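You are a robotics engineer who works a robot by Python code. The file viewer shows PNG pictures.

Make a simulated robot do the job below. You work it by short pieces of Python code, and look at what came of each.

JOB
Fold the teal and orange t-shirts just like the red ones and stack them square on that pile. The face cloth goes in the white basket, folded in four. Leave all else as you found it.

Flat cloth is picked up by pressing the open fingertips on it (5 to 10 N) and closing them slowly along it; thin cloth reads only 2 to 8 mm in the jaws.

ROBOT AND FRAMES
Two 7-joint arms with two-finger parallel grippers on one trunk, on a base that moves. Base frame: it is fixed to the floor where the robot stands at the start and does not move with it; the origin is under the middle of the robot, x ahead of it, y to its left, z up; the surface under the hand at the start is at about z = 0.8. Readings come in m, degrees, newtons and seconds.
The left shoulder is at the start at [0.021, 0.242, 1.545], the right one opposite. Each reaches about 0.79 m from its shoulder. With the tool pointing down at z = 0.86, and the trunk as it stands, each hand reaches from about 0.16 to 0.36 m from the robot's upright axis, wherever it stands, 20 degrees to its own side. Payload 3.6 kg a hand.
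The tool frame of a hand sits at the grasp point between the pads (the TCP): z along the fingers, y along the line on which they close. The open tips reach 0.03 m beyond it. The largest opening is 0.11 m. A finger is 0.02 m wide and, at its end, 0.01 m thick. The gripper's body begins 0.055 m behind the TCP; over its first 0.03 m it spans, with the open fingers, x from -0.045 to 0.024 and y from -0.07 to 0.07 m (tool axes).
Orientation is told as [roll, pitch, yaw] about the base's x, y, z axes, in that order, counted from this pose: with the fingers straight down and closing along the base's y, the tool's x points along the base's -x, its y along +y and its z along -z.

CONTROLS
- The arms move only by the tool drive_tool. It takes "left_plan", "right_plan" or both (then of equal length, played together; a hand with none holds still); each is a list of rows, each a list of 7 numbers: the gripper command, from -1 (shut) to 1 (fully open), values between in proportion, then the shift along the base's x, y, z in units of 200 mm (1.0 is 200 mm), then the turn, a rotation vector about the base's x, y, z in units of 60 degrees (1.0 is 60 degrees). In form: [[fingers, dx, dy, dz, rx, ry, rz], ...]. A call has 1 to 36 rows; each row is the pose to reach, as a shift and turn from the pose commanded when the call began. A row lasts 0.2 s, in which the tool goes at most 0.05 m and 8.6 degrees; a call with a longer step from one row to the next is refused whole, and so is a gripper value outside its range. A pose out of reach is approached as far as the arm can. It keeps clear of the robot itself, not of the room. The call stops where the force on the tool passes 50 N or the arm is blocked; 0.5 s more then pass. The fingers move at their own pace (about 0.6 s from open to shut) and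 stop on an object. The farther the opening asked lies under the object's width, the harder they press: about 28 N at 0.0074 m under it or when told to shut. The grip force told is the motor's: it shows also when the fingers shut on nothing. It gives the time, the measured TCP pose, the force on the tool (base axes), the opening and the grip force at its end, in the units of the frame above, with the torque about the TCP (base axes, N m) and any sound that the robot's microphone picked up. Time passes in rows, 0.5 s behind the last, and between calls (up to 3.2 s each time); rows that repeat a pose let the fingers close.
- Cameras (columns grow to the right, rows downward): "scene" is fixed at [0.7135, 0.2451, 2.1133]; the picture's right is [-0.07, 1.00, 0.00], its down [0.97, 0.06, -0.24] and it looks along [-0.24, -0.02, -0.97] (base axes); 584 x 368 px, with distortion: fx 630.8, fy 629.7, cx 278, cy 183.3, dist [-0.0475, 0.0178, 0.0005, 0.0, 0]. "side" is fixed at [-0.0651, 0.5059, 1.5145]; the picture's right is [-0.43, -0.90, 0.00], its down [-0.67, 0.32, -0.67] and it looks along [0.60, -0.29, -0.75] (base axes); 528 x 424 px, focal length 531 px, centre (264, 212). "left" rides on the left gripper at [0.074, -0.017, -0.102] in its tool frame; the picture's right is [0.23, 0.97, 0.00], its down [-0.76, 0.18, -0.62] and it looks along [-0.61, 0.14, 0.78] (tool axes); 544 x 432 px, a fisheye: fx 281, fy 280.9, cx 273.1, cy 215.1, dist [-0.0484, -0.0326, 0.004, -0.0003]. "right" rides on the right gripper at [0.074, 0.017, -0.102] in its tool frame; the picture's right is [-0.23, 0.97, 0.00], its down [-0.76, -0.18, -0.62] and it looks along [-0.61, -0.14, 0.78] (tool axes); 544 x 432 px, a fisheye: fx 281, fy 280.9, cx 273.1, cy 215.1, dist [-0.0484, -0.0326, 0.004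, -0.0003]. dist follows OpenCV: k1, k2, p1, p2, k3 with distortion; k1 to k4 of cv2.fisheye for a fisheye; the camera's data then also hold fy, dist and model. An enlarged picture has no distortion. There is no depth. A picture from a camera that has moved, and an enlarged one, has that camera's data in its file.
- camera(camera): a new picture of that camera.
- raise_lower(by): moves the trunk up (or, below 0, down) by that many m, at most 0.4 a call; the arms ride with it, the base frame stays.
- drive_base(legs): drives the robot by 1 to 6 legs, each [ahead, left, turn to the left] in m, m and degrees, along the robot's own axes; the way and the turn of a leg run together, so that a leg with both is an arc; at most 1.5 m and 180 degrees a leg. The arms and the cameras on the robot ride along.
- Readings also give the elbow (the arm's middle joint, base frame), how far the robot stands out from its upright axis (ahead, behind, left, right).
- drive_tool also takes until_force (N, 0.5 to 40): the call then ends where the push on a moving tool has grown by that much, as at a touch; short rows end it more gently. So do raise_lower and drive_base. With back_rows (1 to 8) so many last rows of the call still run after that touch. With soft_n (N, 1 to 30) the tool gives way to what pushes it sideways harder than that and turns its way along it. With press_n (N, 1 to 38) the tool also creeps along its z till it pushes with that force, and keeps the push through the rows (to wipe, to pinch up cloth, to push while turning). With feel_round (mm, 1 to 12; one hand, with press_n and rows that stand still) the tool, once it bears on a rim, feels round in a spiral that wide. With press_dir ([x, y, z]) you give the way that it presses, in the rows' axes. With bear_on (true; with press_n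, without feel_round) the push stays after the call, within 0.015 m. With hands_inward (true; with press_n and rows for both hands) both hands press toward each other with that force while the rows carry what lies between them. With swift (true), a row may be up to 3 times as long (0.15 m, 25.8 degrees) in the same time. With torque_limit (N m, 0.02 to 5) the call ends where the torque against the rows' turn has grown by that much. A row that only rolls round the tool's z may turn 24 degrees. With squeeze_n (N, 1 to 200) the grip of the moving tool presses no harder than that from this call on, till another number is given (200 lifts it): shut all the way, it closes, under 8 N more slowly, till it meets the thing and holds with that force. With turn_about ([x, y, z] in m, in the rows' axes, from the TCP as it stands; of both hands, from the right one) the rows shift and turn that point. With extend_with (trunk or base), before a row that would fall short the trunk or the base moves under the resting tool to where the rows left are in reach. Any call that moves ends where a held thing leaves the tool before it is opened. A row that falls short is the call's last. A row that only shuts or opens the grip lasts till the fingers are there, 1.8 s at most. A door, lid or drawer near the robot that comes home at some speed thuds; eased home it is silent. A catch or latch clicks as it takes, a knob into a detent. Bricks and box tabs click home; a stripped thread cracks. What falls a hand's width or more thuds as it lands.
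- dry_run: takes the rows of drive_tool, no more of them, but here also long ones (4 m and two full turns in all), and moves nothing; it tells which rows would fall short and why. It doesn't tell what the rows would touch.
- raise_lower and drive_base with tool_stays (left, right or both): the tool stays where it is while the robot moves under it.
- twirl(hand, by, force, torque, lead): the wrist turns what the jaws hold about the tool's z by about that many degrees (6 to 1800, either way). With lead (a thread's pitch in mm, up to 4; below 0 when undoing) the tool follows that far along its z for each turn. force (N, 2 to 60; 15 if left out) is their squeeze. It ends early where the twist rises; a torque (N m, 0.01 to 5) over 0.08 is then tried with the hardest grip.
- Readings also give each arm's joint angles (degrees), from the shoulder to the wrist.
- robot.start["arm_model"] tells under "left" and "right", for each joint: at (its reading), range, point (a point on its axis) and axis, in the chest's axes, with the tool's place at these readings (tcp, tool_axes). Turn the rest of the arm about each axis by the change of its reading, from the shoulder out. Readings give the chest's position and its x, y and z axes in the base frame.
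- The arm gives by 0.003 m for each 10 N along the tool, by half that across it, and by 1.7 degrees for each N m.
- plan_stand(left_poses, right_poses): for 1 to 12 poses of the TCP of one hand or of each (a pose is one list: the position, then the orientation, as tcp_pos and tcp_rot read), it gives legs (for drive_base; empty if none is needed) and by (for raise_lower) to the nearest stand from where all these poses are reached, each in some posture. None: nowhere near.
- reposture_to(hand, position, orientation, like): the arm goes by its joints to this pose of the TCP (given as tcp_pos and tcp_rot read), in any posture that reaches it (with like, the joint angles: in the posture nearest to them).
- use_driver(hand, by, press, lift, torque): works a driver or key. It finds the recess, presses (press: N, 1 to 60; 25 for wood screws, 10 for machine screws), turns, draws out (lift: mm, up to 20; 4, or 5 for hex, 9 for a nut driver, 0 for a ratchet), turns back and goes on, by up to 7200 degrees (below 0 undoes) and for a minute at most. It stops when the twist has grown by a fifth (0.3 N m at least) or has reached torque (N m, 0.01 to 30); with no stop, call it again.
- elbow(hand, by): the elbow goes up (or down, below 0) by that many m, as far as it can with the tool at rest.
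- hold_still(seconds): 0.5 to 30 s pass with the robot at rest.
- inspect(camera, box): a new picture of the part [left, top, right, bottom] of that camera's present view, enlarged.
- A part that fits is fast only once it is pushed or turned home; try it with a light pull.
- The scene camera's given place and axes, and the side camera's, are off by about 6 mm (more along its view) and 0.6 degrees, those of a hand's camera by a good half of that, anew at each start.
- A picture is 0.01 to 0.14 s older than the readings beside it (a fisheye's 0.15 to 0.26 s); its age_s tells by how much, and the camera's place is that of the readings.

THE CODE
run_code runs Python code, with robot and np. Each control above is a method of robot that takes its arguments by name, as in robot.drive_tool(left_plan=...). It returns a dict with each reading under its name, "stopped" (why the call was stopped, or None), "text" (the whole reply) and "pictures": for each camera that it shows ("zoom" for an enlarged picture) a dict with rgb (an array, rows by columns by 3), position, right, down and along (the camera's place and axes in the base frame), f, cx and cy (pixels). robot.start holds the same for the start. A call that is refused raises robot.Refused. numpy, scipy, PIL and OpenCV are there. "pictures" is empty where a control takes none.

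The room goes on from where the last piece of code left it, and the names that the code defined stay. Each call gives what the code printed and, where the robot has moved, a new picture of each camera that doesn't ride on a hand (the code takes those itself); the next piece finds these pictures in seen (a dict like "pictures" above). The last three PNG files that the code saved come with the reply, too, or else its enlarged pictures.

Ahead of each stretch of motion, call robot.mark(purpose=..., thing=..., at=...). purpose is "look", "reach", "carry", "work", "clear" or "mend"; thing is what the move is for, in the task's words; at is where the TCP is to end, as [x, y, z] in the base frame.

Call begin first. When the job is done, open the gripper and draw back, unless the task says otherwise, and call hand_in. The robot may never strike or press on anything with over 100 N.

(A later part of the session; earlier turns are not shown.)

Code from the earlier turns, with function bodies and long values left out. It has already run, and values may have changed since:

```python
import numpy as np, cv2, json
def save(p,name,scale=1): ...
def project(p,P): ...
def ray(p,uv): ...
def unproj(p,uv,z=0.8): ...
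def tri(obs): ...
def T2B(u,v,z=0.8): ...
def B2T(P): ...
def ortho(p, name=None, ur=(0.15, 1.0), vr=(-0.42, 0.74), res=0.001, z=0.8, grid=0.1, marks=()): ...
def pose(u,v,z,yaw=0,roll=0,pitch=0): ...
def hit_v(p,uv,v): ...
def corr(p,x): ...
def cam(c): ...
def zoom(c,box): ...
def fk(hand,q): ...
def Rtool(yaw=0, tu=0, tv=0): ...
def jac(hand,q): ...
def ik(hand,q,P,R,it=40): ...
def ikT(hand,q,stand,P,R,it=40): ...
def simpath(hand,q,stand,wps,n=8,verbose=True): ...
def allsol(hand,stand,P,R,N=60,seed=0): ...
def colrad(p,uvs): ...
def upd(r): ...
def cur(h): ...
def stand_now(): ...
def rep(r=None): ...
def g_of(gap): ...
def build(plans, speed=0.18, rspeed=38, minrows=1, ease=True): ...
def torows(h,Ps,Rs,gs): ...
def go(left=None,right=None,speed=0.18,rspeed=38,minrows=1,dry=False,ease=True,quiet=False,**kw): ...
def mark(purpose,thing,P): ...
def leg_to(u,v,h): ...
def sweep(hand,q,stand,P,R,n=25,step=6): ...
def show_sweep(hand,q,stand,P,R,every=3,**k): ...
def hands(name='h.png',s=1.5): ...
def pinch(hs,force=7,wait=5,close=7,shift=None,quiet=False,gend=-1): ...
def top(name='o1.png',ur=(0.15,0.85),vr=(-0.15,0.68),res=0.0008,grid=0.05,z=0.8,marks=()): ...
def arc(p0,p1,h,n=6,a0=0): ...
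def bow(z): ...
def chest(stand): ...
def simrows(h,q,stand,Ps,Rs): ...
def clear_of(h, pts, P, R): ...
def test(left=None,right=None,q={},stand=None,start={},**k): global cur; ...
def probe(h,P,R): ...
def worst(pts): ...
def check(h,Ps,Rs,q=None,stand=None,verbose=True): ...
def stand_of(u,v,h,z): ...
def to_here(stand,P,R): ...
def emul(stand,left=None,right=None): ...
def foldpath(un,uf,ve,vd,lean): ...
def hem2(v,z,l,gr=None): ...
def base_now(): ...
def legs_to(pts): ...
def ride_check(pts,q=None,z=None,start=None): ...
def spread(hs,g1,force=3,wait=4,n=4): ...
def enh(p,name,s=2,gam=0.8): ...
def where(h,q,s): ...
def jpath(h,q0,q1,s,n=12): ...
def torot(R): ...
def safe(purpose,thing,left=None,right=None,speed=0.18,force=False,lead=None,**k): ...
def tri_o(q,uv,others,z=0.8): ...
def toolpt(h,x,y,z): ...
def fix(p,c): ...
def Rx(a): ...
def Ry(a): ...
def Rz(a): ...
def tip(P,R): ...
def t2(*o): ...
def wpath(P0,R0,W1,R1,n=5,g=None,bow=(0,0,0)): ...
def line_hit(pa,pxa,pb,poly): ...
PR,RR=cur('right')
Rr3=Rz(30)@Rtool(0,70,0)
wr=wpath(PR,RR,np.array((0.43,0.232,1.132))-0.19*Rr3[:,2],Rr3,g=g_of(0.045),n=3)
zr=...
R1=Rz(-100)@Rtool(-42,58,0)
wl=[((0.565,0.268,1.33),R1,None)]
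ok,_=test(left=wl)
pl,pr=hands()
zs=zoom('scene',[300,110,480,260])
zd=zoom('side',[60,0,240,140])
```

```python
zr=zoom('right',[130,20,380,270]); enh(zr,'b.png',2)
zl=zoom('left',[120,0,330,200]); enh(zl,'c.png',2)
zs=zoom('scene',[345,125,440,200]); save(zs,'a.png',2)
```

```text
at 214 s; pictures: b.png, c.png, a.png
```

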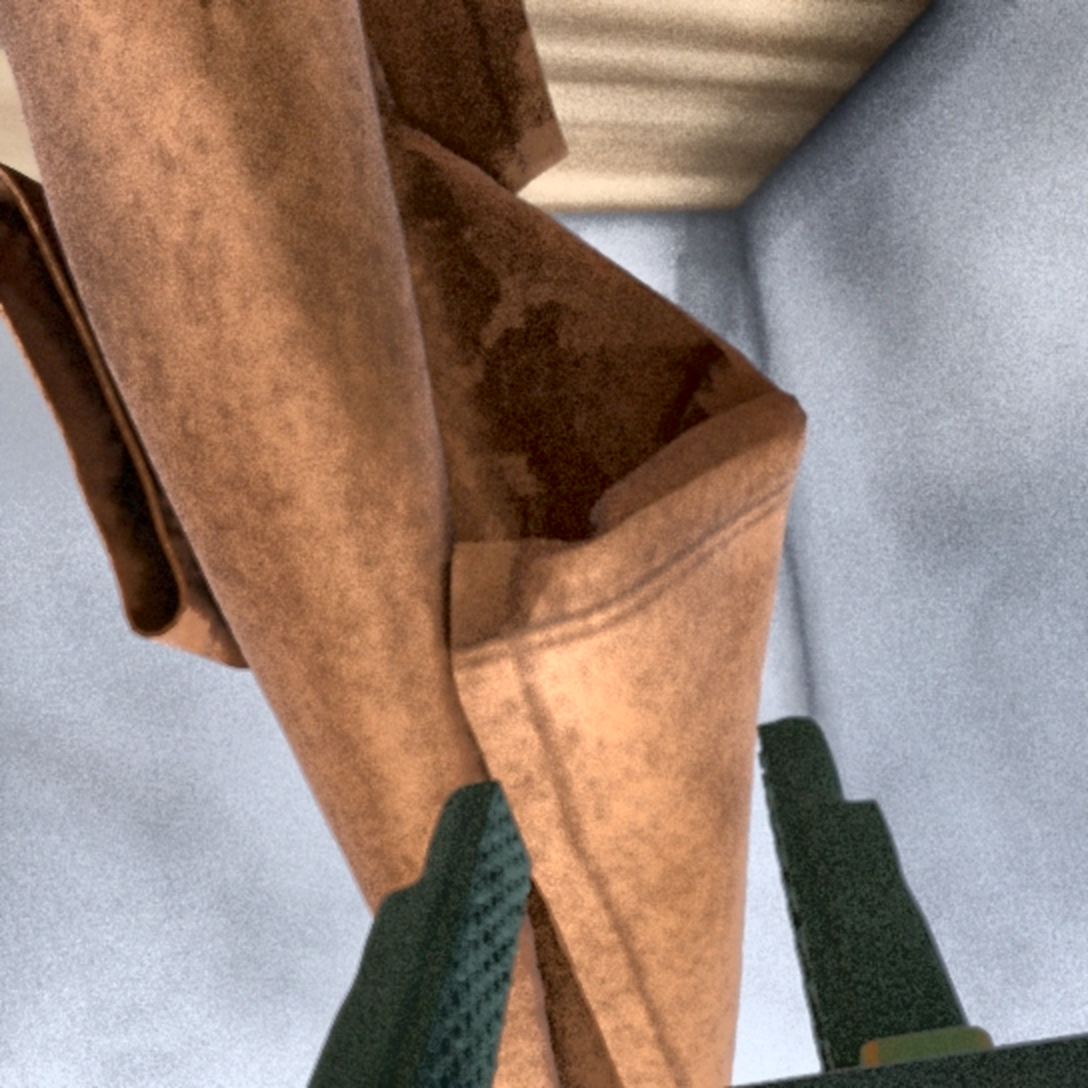

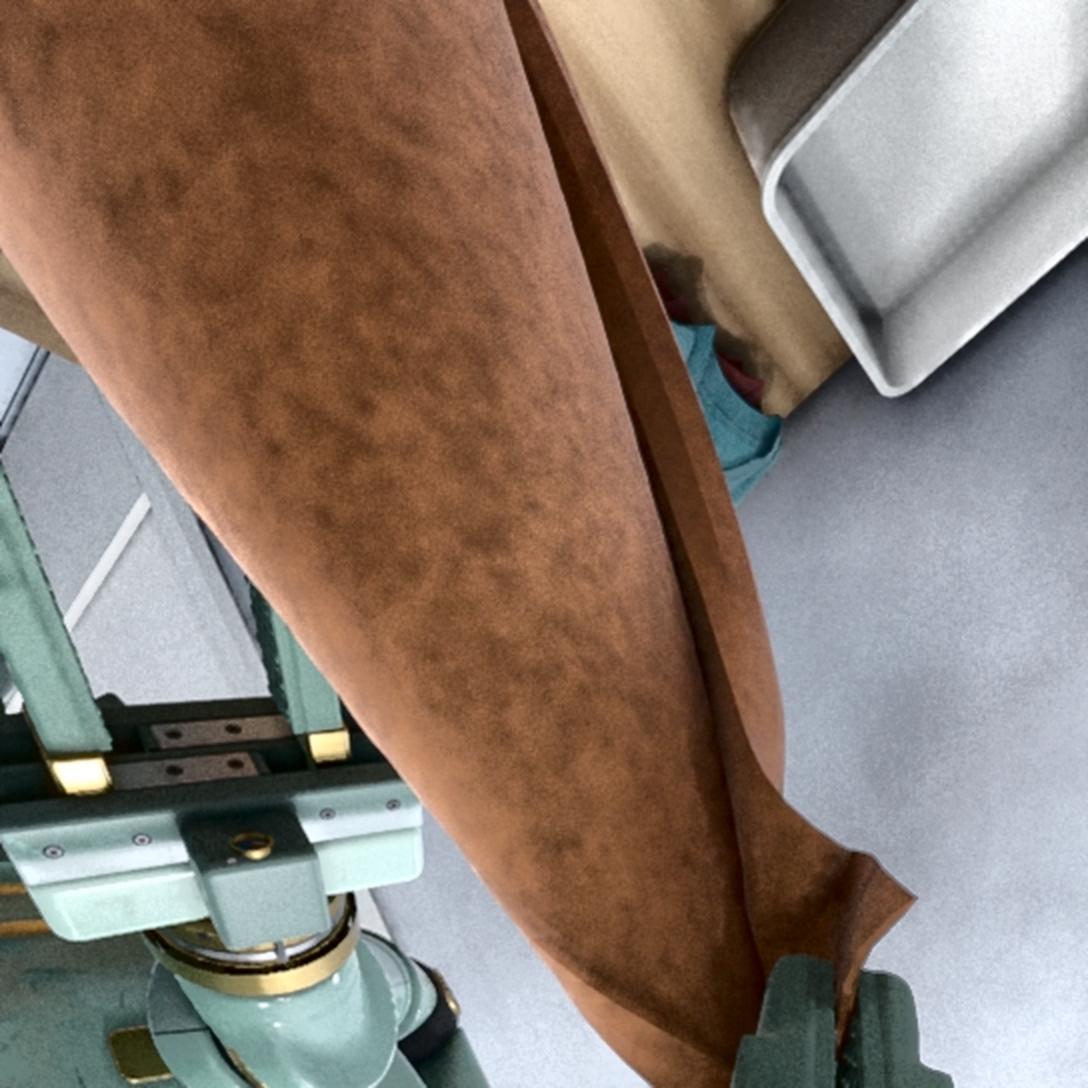

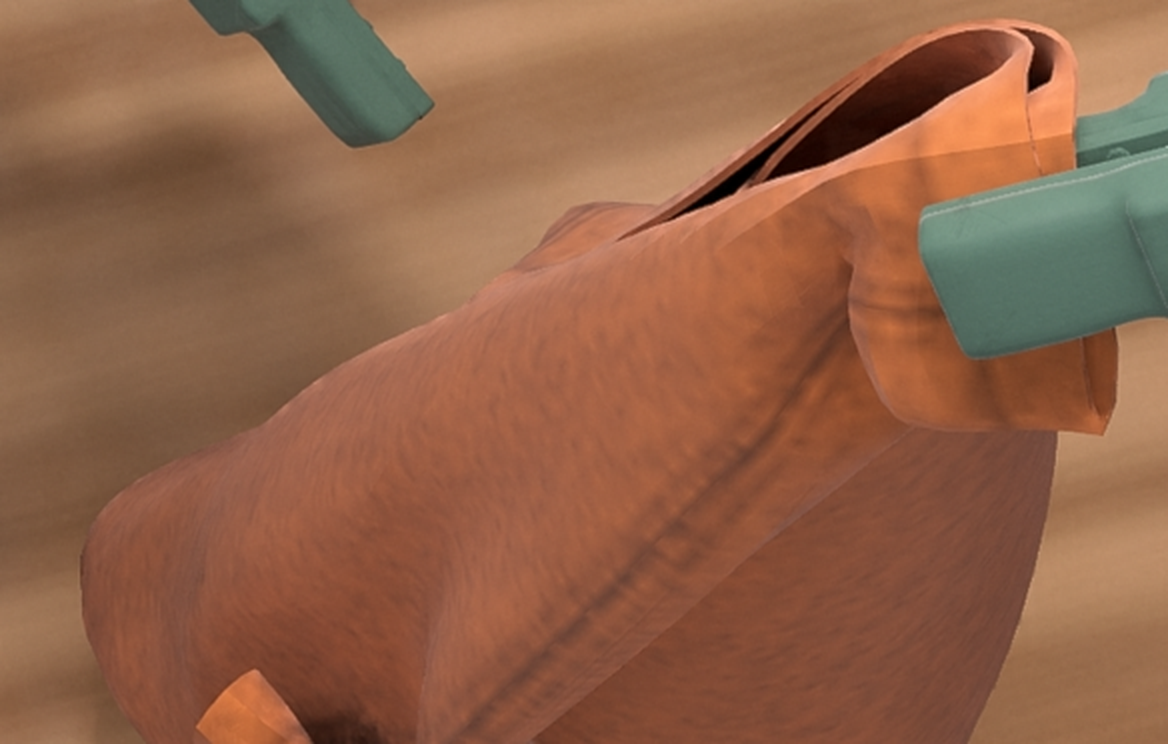

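```python
zd=zoom('side',[60,0,240,140]); zr=zoom('right',[130,20,380,270])
hem=[(455,540),(452,655),(490,775),(530,875),(615,1088),(700,1300)]
for px in ((708,698),(660,600),(620,500),(580,400),(545,325)): print('hem',px,line_hit(zd,px,zr,hem))
rid=[(430,380),(450,540),(525,915),(557,1088),(590,1300)]
for px in ((826,672),(765,470),(705,320)): print('ridge side-sil/right-sil',line_hit(zd,px,zr,rid))
rid2=[(140,430),(250,665),(375,915),(480,1150)]
for px in ((826,672),(765,470)): print('ridge side-sil/right other sil',line_hit(zd,px,zr,rid2))
for px in ((520,268),(575,205),(620,238),(700,185),(800,110)): print('scene hem',px,line_hit(zs,px,zr,hem))
for px in ((330,375),(470,300),(620,238),(750,186)): print('scene ridge',px,line_hit(zs,px,zr,rid), line_hit(zs,px,zr,rid2)[0])
print(B2T(zr['position']))
```

```text
hem (708, 698) (array([0.511 , 0.2352, 1.1427]), 0.0, array([527., 867.]))
hem (660, 600) (array([0.516 , 0.2389, 1.1648]), 0.0001, array([556., 941.]))
hem (620, 500) (array([0.5192, 0.2419, 1.1863]), 0.0, array([ 582., 1006.]))
hem (580, 400) (array([0.5216, 0.245 , 1.2073]), 0.0001, array([ 606., 1066.]))
hem (545, 325) (array([0.5253, 0.2472, 1.2211]), 0.0001, array([ 619., 1099.]))
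ridge side-sil/right-sil (array([0.4865, 0.2253, 1.1567]), 0.0001, array([533., 959.]))
ridge side-sil/right-sil (array([0.498 , 0.225 , 1.1946]), 0.0001, array([ 557., 1088.]))
ridge side-sil/right-sil (array([0.5092, 0.2253, 1.2198]), 0.0002, array([ 567., 1153.]))
ridge side-sil/right other sil (array([0.5276, 0.1949, 1.1174]), 0.0001, array([321., 806.]))
ridge side-sil/right other sil (array([0.5315, 0.2009, 1.1668]), 0.0, array([405., 981.]))
scene hem (520, 268) (array([0.5041, 0.2316, 1.1241]), 0.0, array([500., 801.]))
scene hem (575, 205) (array([0.5044, 0.2354, 1.1562]), 0.0001, array([550., 924.]))
scene hem (620, 238) (array([0.5139, 0.2384, 1.1657]), 0.0001, array([558., 946.]))
scene hem (700, 185) (array([0.5178, 0.2435, 1.2   ]), 0.0002, array([ 600., 1050.]))
scene hem (800, 110) (array([0.5218, 0.2492, 1.2428]), 0.0002, array([ 646., 1164.]))
scene ridge (330, 375) (array([0.4903, 0.225 , 1.0404]), 0.0115, array([430., 380.])) [0.5136 0.1958 1.1251]
scene ridge (470, 300) (array([0.4955, 0.2332, 1.0768]), 0.0, array([458., 578.])) [0.5261 0.2039 1.2004]
scene ridge (620, 238) (array([0.5211, 0.2308, 1.1939]), 0.0, array([ 549., 1044.])) [0.5319 0.2139 1.2258]
scene ridge (750, 186) (array([0.5415, 0.2265, 1.2849]), 0.0001, array([ 586., 1273.])) [0.5347 0.2232 1.2326]
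[0.3161 0.1886 1.0935]
at 214 s; pictures: 391_zoom.png, 392_zoom.png
```

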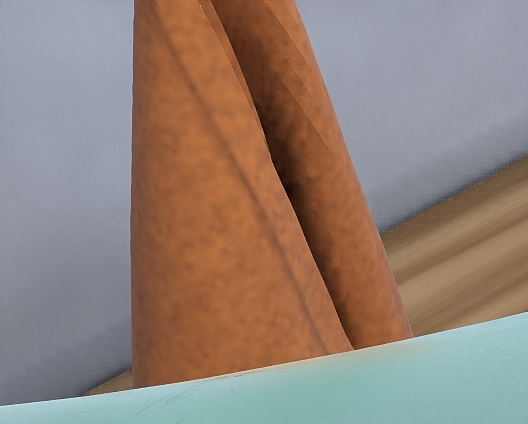

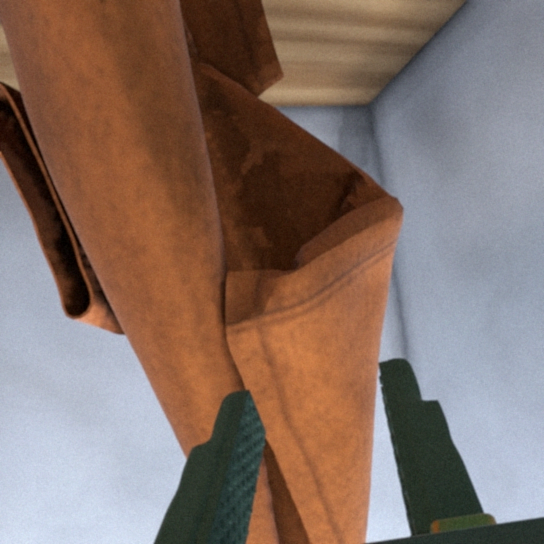

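```python
PR,RR=cur('right'); g=0.0446
nom=lambda x,y,z: PR+RR@np.array([x,y,z])
print('nominal inner-top tip corner',np.round(nom(-0.01,-g/2,0.03),4),'inner-bottom',np.round(nom(0.01,-g/2,0.03),4))
for P in (nom(-0.01,-g/2,0.03),nom(0.01,-g/2,0.03),nom(-0.01,-g/2-0.01,0.03),nom(0.01,-g/2-0.01,0.03)):
    print(np.round(project(zr,T2B(*P))*2),np.round(project(zs,T2B(*P))*2))
print(t2((zs,434,105),(zr,531,862)))
```

```text
nominal inner-top tip corner [0.4684 0.2284 1.1308] inner-bottom [0.4624 0.2249 1.1121]
[542. 857.] [442.  63.]
[508. 768.] [396.  72.]
[492. 866.] [401. 104.]
[454. 779.] [355. 112.]
(array([0.4748, 0.2261, 1.1322]), [0.0016, 0.0016])
at 214 s; pictures: none, as the robot has not moved
```

```python
OFFR=np.array([0.005,-0.002,0.001]); gR=0.028
def farfinger(F,az,lean=70,g=0.028):
    R=Rz(az)@Rtool(0,lean,0)
    return (np.array(F)-OFFR-R@np.array([0,-(g/2+0.005),0.03]),R,g_of(g))
w1=farfinger((0.5105,0.2202,1.233),40)
wr=[w1]
r=safe('reach','orange t-shirt',right=wr)
pl,pr=hands()
zr=zoom('right',[160,80,380,280]); enh(zr,'b.png',2)
zd=zoom('side',[90,0,240,120]); save(zd,'a.png',2)
```

```text
right OK err 0.000 mg [ 69.  22.  99.  26. 144.  95. 136.] wall 0.211 elb 0.206 worst 0.105 low 1.068 q [ 16.   0. -44. 118.  20. -69.  30.] elb [ 0.178 -0.084  1.152]
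4 rows; every row is in reach
4 rows
stopped: None t 215.9
left T [0.565  0.2671 1.3297] z-ax [-0.15 -0.83 -0.53] yaw -126 gap 0.0026 F [ 0.2  0.5 -0.2] elb [0.336 0.483 1.308] q [  57.   21.  -24.   72.  139. -125.  -59.]
right T [0.4725 0.2179 1.2415] z-ax [ 0.72  0.6  -0.34] yaw 40 gap 0.0276 F [-0.1  0.3 -0.2] elb [ 0.18  -0.087  1.153] q [ 16.   1. -44. 118.  20. -69.  30.]
stand [0.058 0.139 0.3   1.449]
at 217 s; pictures: scene, side, h.png, b.png, a.png
```

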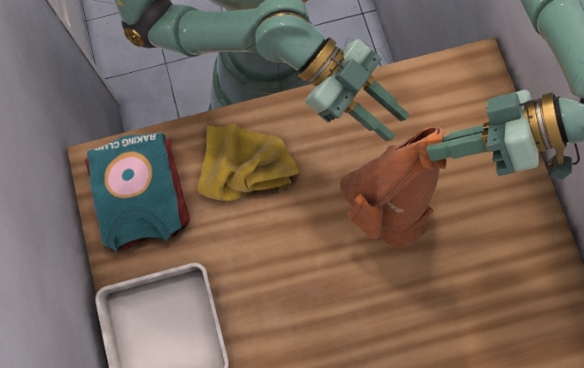

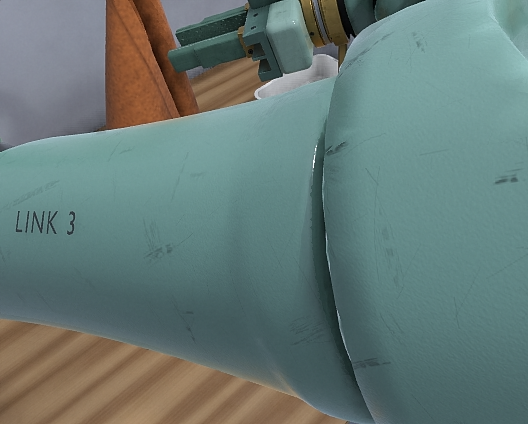

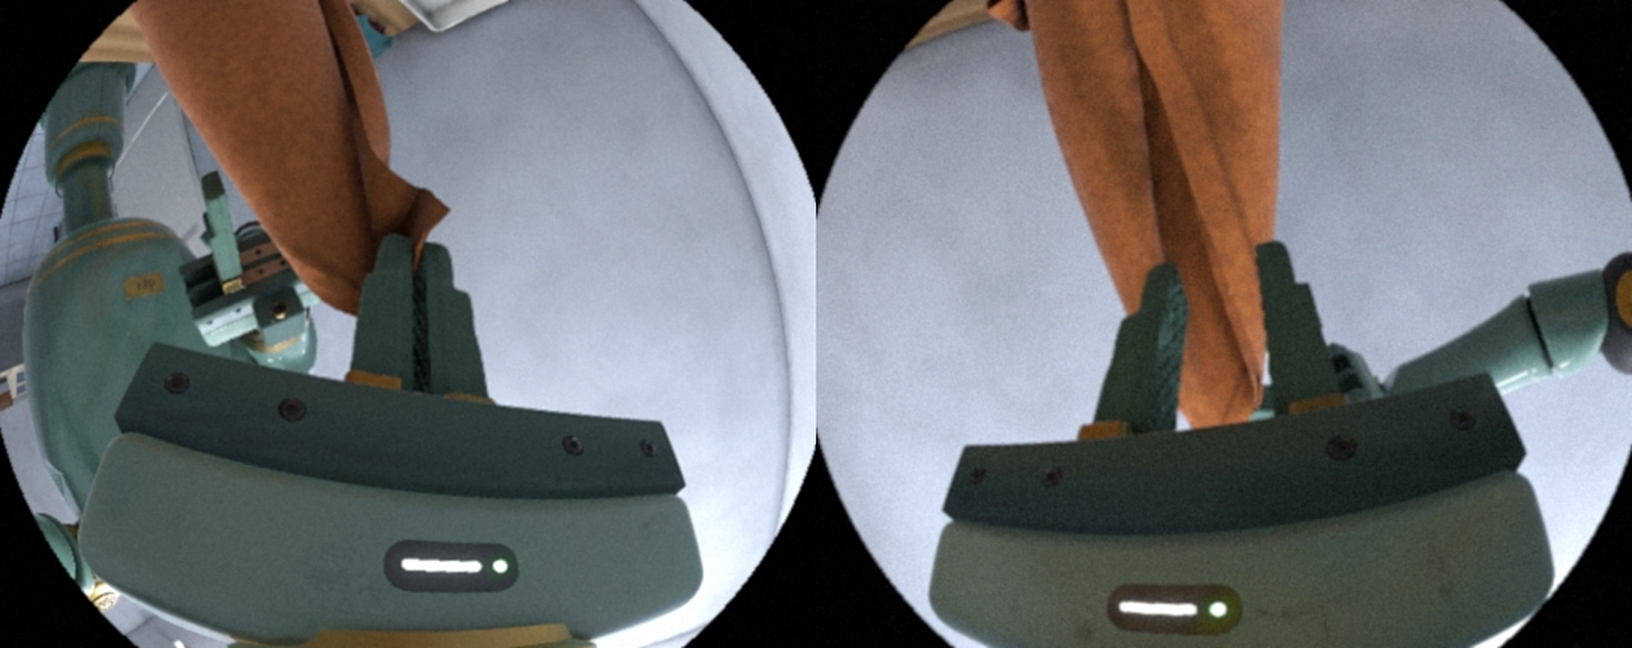

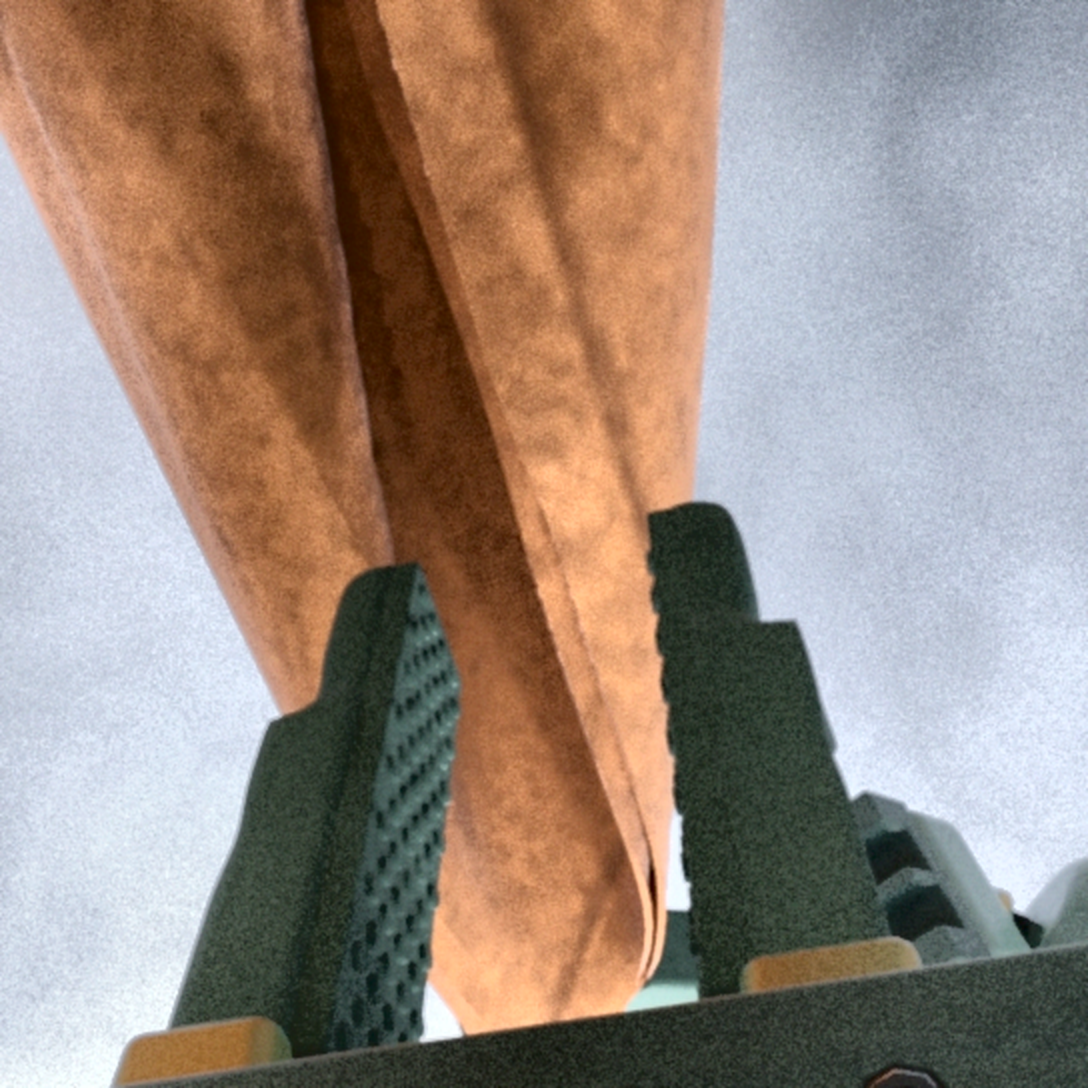

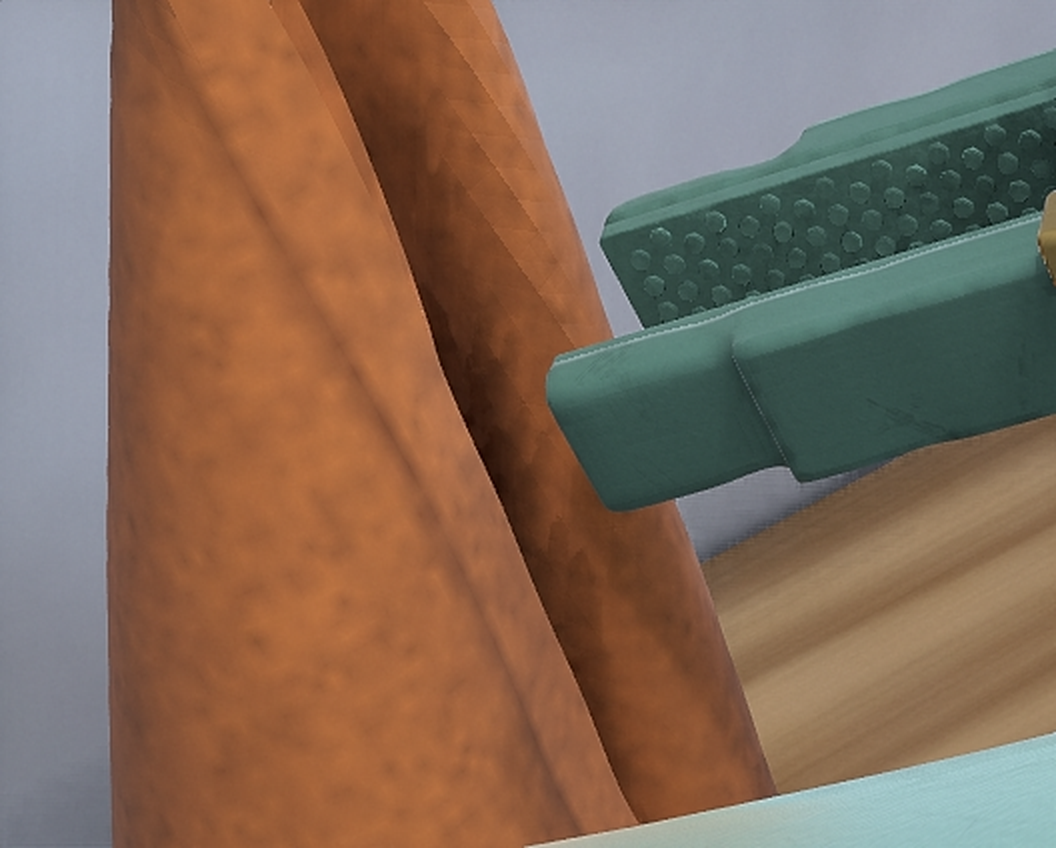

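```python
hem=[(345,0),(400,170),(460,330),(520,530),(590,750),(640,900)]
for px in ((445,375),(400,245),(350,110),(520,540)): print('back ply edge',px,line_hit(zd,px,zr,hem))
print('finger tip inner top',t2((zd,600,240),(zr,460,690)))
PR,RR=cur('right'); print('nominal',np.round(PR+RR@np.array([-0.01,-0.0138,0.03]),4))
for s_ in (0,0.01,0.02,0.03,0.04,0.05):
    P=PR+OFFR+RR@np.array([0,-0.0138,0.03+s_]); print(s_,np.round(P,3),np.round(project(zr,T2B(*P))*2),np.round(project(zd,T2B(*P))*2))
```

```text
back ply edge (445, 375) (array([0.5201, 0.2494, 1.2269]), 0.0001, array([522., 536.]))
back ply edge (400, 245) (array([0.5215, 0.2521, 1.2471]), 0.0001, array([559., 654.]))
back ply edge (350, 110) (array([0.5229, 0.255 , 1.2671]), 0.0001, array([594., 762.]))
back ply edge (520, 540) (array([0.5159, 0.2445, 1.1994]), 0.0001, array([466., 351.]))
finger tip inner top (array([0.5097, 0.2275, 1.243 ]), [0.0002, 0.0002])
nominal [0.5056 0.2276 1.2407]
0 [0.508 0.223 1.232] [422. 624.] [641. 302.]
0.01 [0.515 0.229 1.229] [429. 585.] [578. 321.]
0.02 [0.522 0.235 1.225] [435. 550.] [516. 339.]
0.03 [0.53  0.242 1.222] [440. 517.] [455. 358.]
0.04 [0.537 0.248 1.219] [446. 487.] [394. 376.]
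0.05 [0.544 0.254 1.215] [450. 460.] [334. 394.]
at 217 s; pictures: none, as the robot has not moved
```

```python
wr=[farfinger((0.527,0.2405,1.226),46,g=0.036),farfinger((0.5375,0.262,1.218),60,g=0.036),farfinger((0.526,0.259,1.158),63,g=0.036)]
r=safe('reach','orange t-shirt',right=wr,speed=0.07)
pl,pr=hands()
zr=zoom('right',[160,40,380,280]); enh(zr,'b.png',2)
zd=zoom('side',[90,0,260,140]); save(zd,'a.png',2)
```

```text
right OK err 0.000 mg [ 84.  24.  92.  27. 114.  96. 143.] wall 0.149 elb 0.144 worst 0.103 low 1.085 q [ 30.  13. -55.  98.  50. -40.   2.] elb [ 0.242 -0.146  1.185]
9 rows; every row is in reach
9 rows
stopped: None t 219.7
left T [0.5649 0.2673 1.3299] z-ax [-0.15 -0.83 -0.53] yaw -126 gap 0.0026 F [ 0.3  0.4 -0.2] elb [0.336 0.483 1.308] q [  57.   21.  -24.   72.  139. -125.  -59.]
right T [0.4871 0.2464 1.1676] z-ax [ 0.43  0.84 -0.34] yaw 63 gap 0.0346 F [-0.3  0.  -0.3] elb [ 0.243 -0.147  1.185] q [ 29.  13. -55.  99.  49. -40.   2.]
stand [0.058 0.139 0.3   1.449]
at 220 s; pictures: scene, side, h.png, b.png, a.png
```

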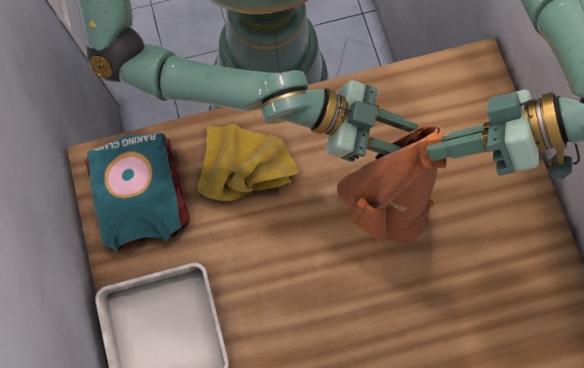

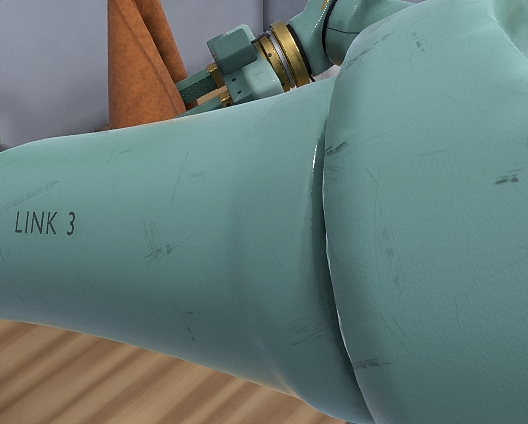

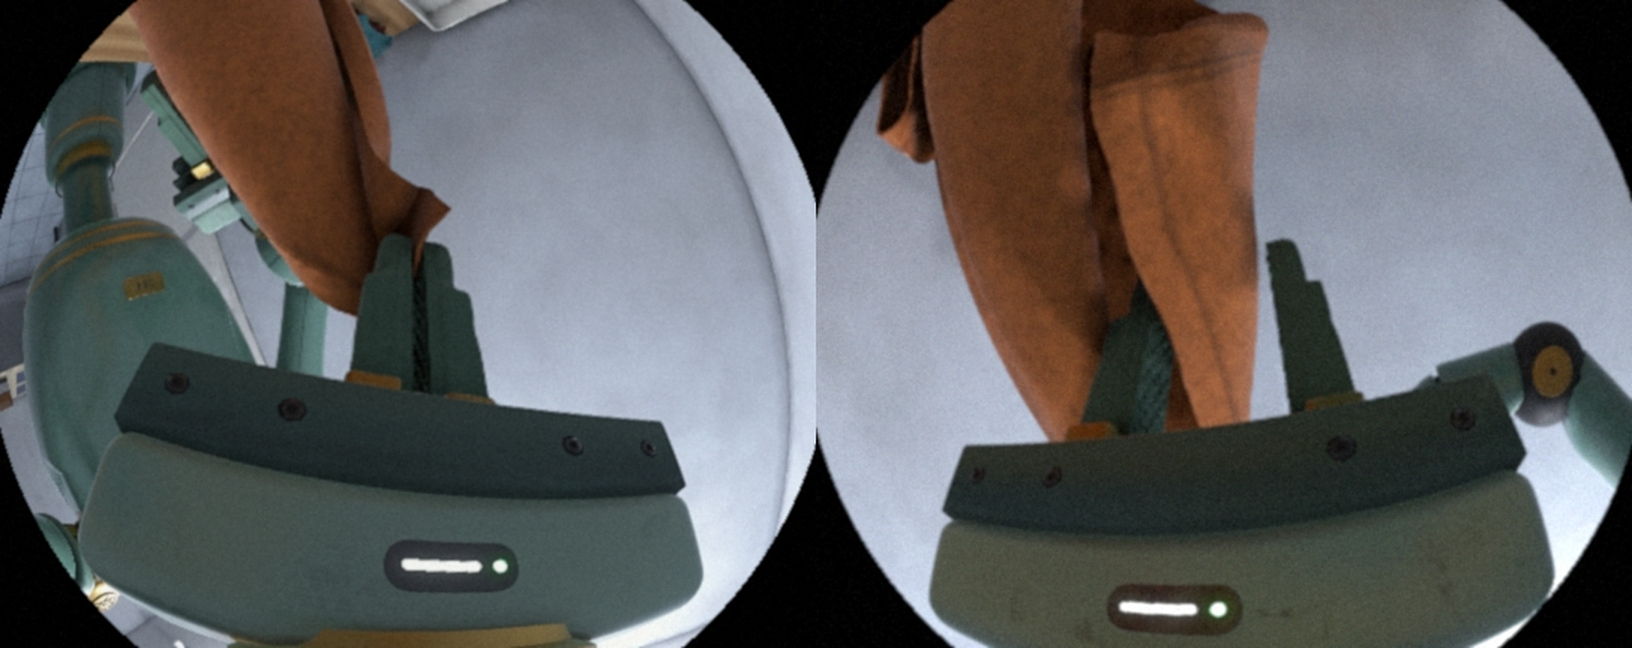

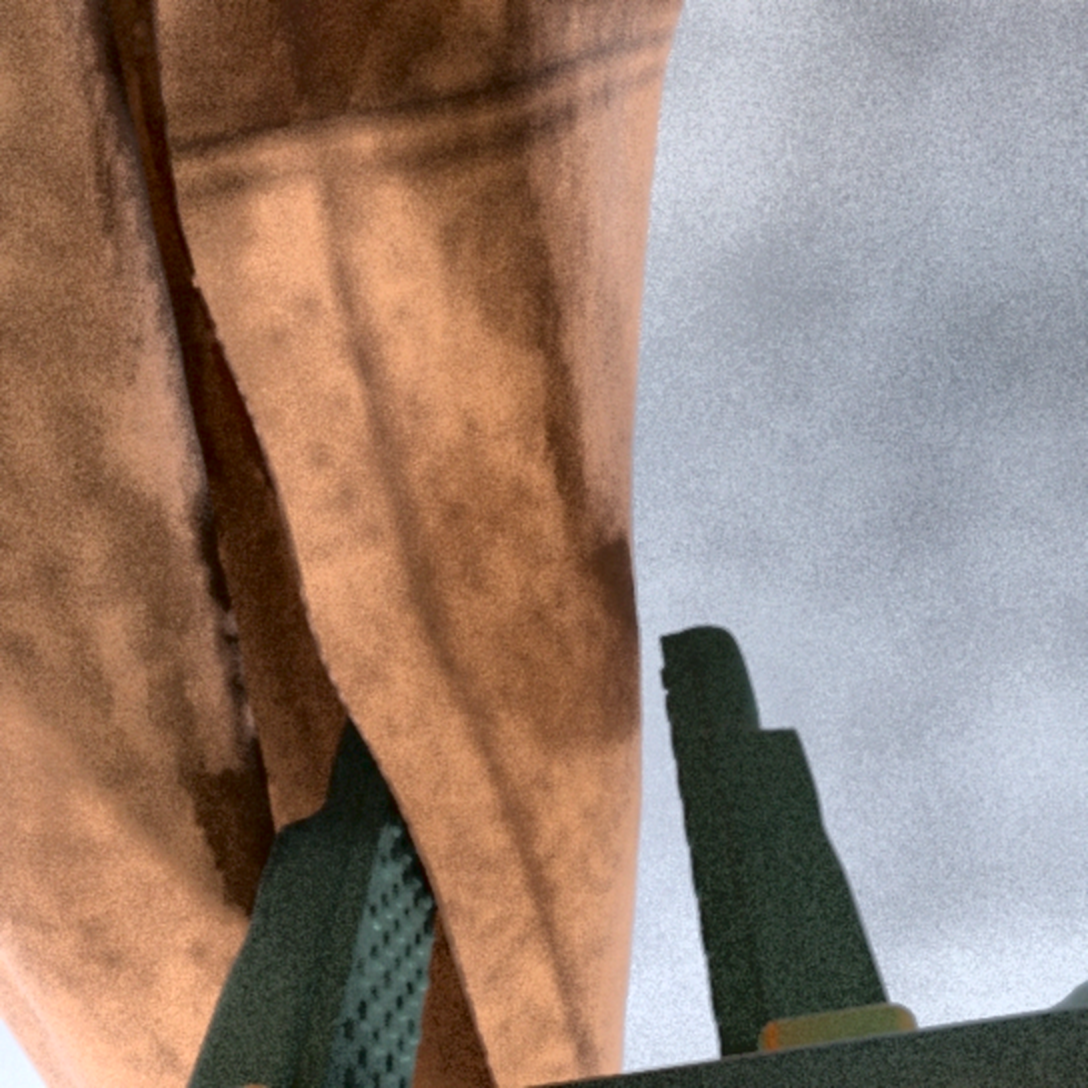

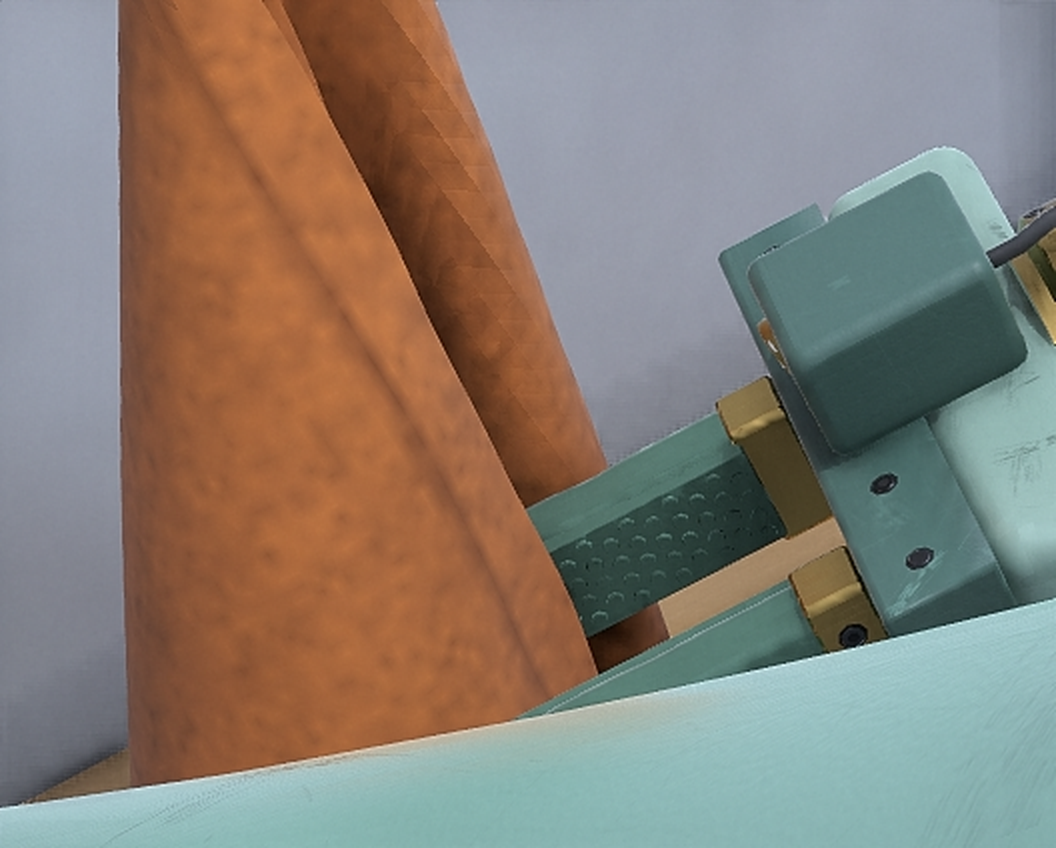

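```python
o=B2T(pr['position'])
for px in ((1095-816,33),(1093-816,92),(1265-816,20)):
    P=B2T(unproj(pr,(px[0]/1.5,px[1]/1.5),1.0)); d=P-o
    print([np.round(o+d*(vv-o[1])/d[1],3) for vv in (0.225,0.24,0.3)])
wr=[farfinger((0.5115,0.2505,1.098),66,g=0.036)]
r=safe('reach','orange t-shirt',right=wr,speed=0.07)
pl,pr=hands()
zr=zoom('right',[160,60,380,290]); enh(zr,'b.png',2)
zs=zoom('scene',[330,110,450,210]); save(zs,'a.png',2)
```

```text
Traceback (most recent call last):
  File "code109", line 4, in <module>
    print([np.round(o+d*(vv-o[1])/d[1],3) for vv in (0.225,0.24,0.3)])
                                  ~^^^
IndexError: index 1 is out of bounds for axis 0 with size 1
at 220 s; pictures: none, as the robot has not moved
```

```python
o=np.ravel(B2T(pr['position']))
for px in ((1095-816,33),(1093-816,92),(1265-816,20)):
    P=np.ravel(B2T(np.ravel(unproj(pr,(px[0]/1.5,px[1]/1.5),1.0)))); d=P-o
    print([np.round(o+d*(vv-o[1])/d[1],3) for vv in (0.225,0.24,0.3)])
wr=[farfinger((0.5115,0.2505,1.098),66,g=0.036)]
r=safe('reach','orange t-shirt',right=wr,speed=0.07)
pl,pr=hands()
zr=zoom('right',[160,60,380,290]); enh(zr,'b.png',2)
zs=zoom('scene',[330,110,450,210]); save(zs,'a.png',2)
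```

```text
[array([0.49 , 0.225, 1.075]), array([0.505, 0.24 , 1.065]), array([0.565, 0.3  , 1.023])]
[array([0.495, 0.225, 1.093]), array([0.511, 0.24 , 1.086]), array([0.574, 0.3  , 1.058])]
[array([0.444, 0.225, 1.094]), array([0.45 , 0.24 , 1.087]), array([0.473, 0.3  , 1.061])]
right OK err 0.000 mg [ 95.  36.  85.  46. 107. 126. 161.] wall 0.128 elb 0.123 worst 0.101 low 1.051 q [ 30.  17. -62.  92.  57. -26. -11.] elb [ 0.24  -0.167  1.188]
5 rows; every row is in reach
5 rows
stopped: None t 221.2
left T [0.5649 0.2675 1.3297] z-ax [-0.15 -0.83 -0.53] yaw -126 gap 0.0026 F [ 0.3  0.4 -0.1] elb [0.336 0.483 1.308] q [  57.   21.  -24.   73.  139. -125.  -59.]
right T [0.4734 0.2365 1.1077] z-ax [ 0.38  0.86 -0.34] yaw 66 gap 0.0346 F [-0.3  0.3 -0.3] elb [ 0.238 -0.166  1.186] q [ 29.  17. -62.  92.  57. -27. -12.]
stand [0.058 0.139 0.3   1.448]
at 221 s; pictures: scene, side, h.png, b.png, a.png
```

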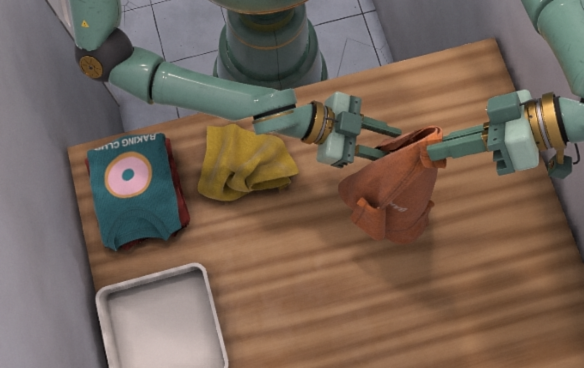

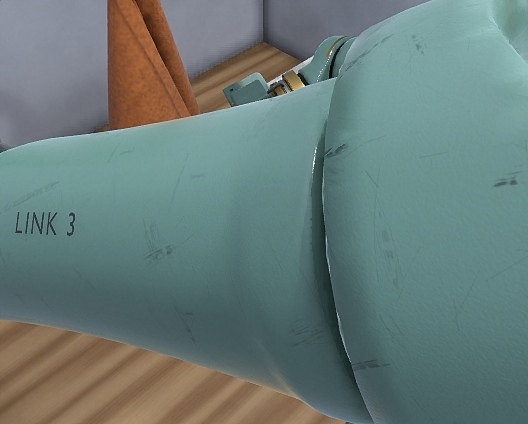

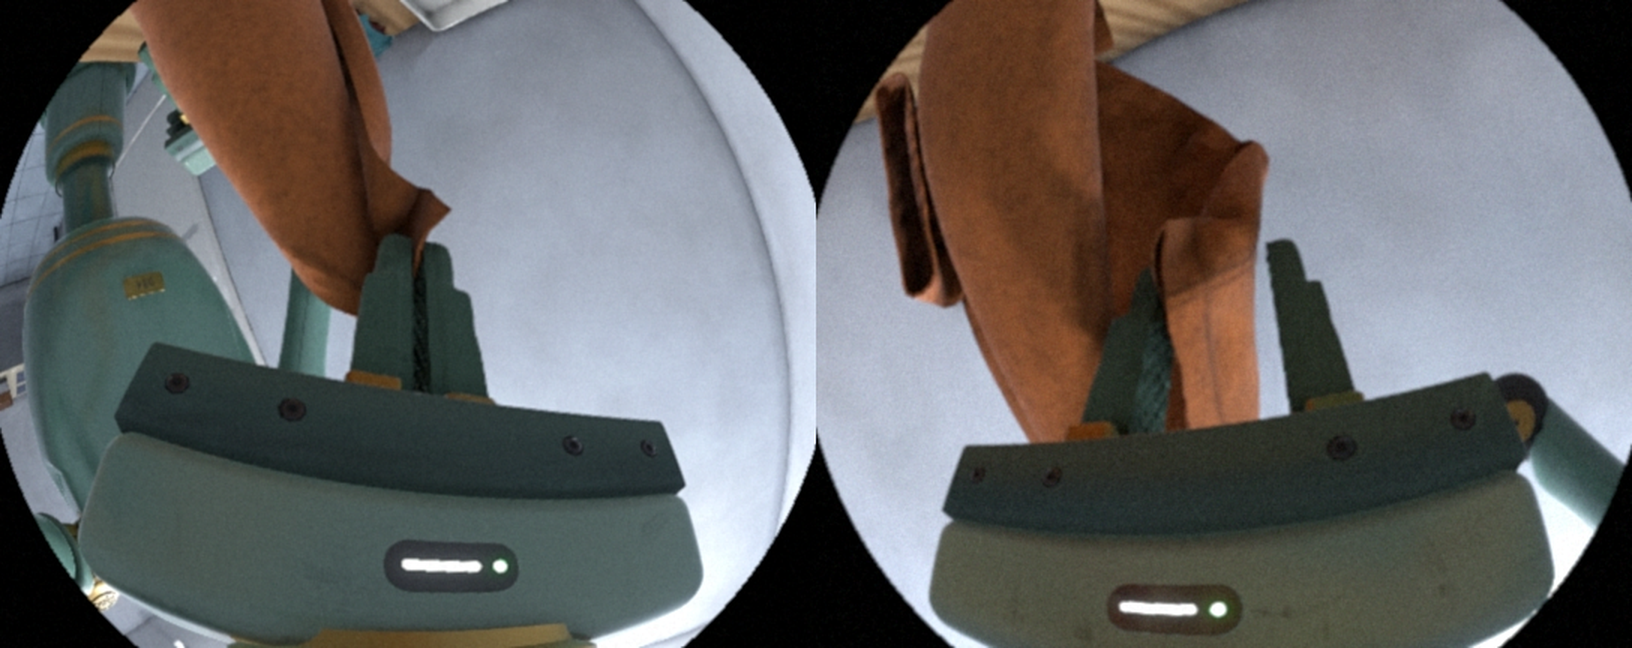

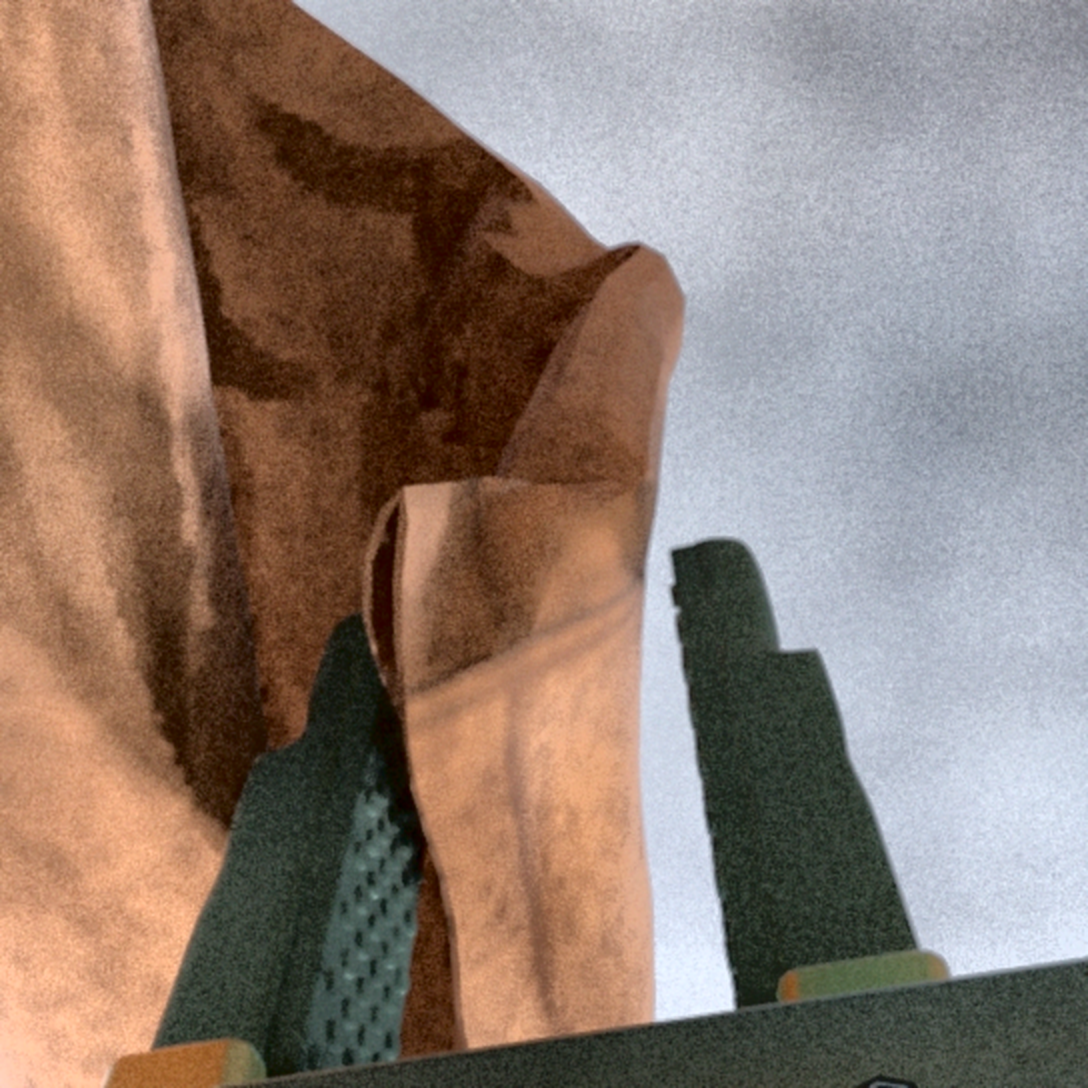

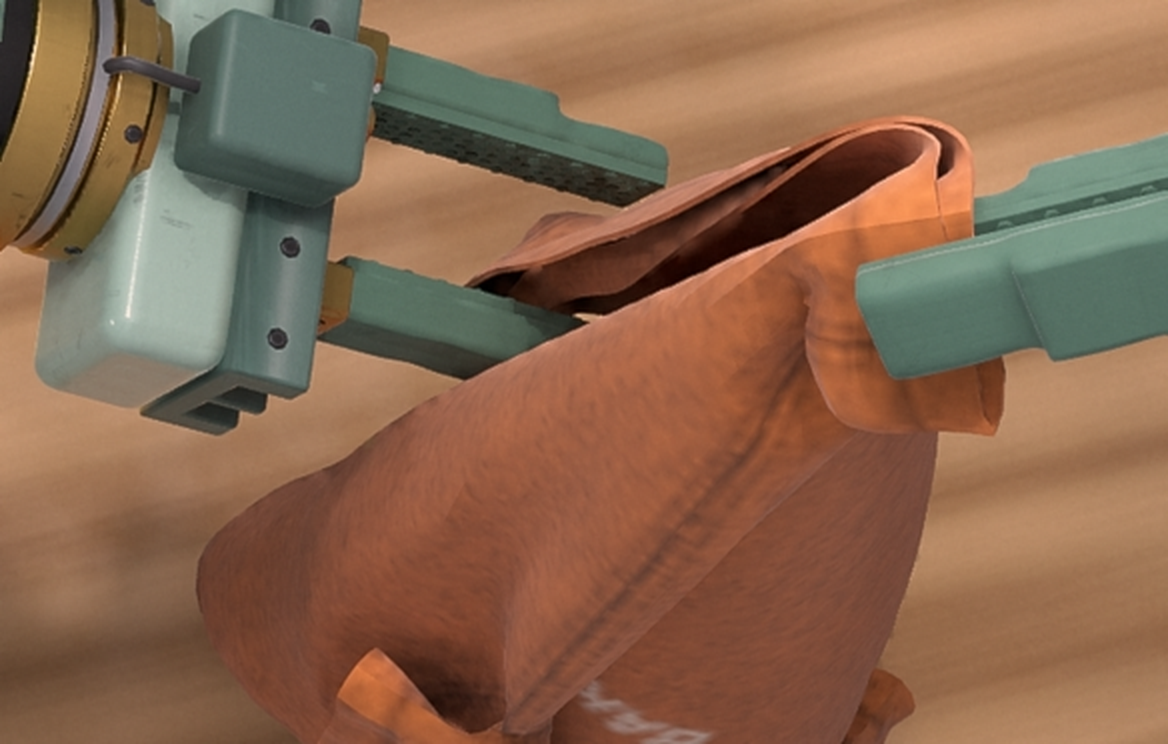

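```python
PR,RR=cur('right')
P1=PR-0.011*RR[:,2]+[0,0,-0.003]
mark('reach','orange t-shirt',P1)
r=go(right=[(P1,RR,g_of(0.012)),(P1,RR,-1),(P1,RR,-1)],speed=0.04,minrows=2)
pl,pr=hands()
zs=zoom('scene',[330,110,450,210]); save(zs,'a.png',2)
```

```text
2 rows
stopped: None t 222.3
left T [0.5649 0.2674 1.3297] z-ax [-0.15 -0.83 -0.53] yaw -126 gap 0.0026 F [ 0.4  0.5 -0.3] elb [0.336 0.483 1.308] q [  57.   21.  -24.   72.  139. -125.  -59.]
right T [0.4696 0.2267 1.1083] z-ax [ 0.38  0.86 -0.34] yaw 66 gap 0.0031 F [ 0.   0.3 -0.5] elb [ 0.234 -0.176  1.186] q [ 29.  18. -61.  94.  57. -27. -11.]
stand [0.058 0.139 0.3   1.448]
at 223 s; pictures: scene, side, h.png, a.png
```

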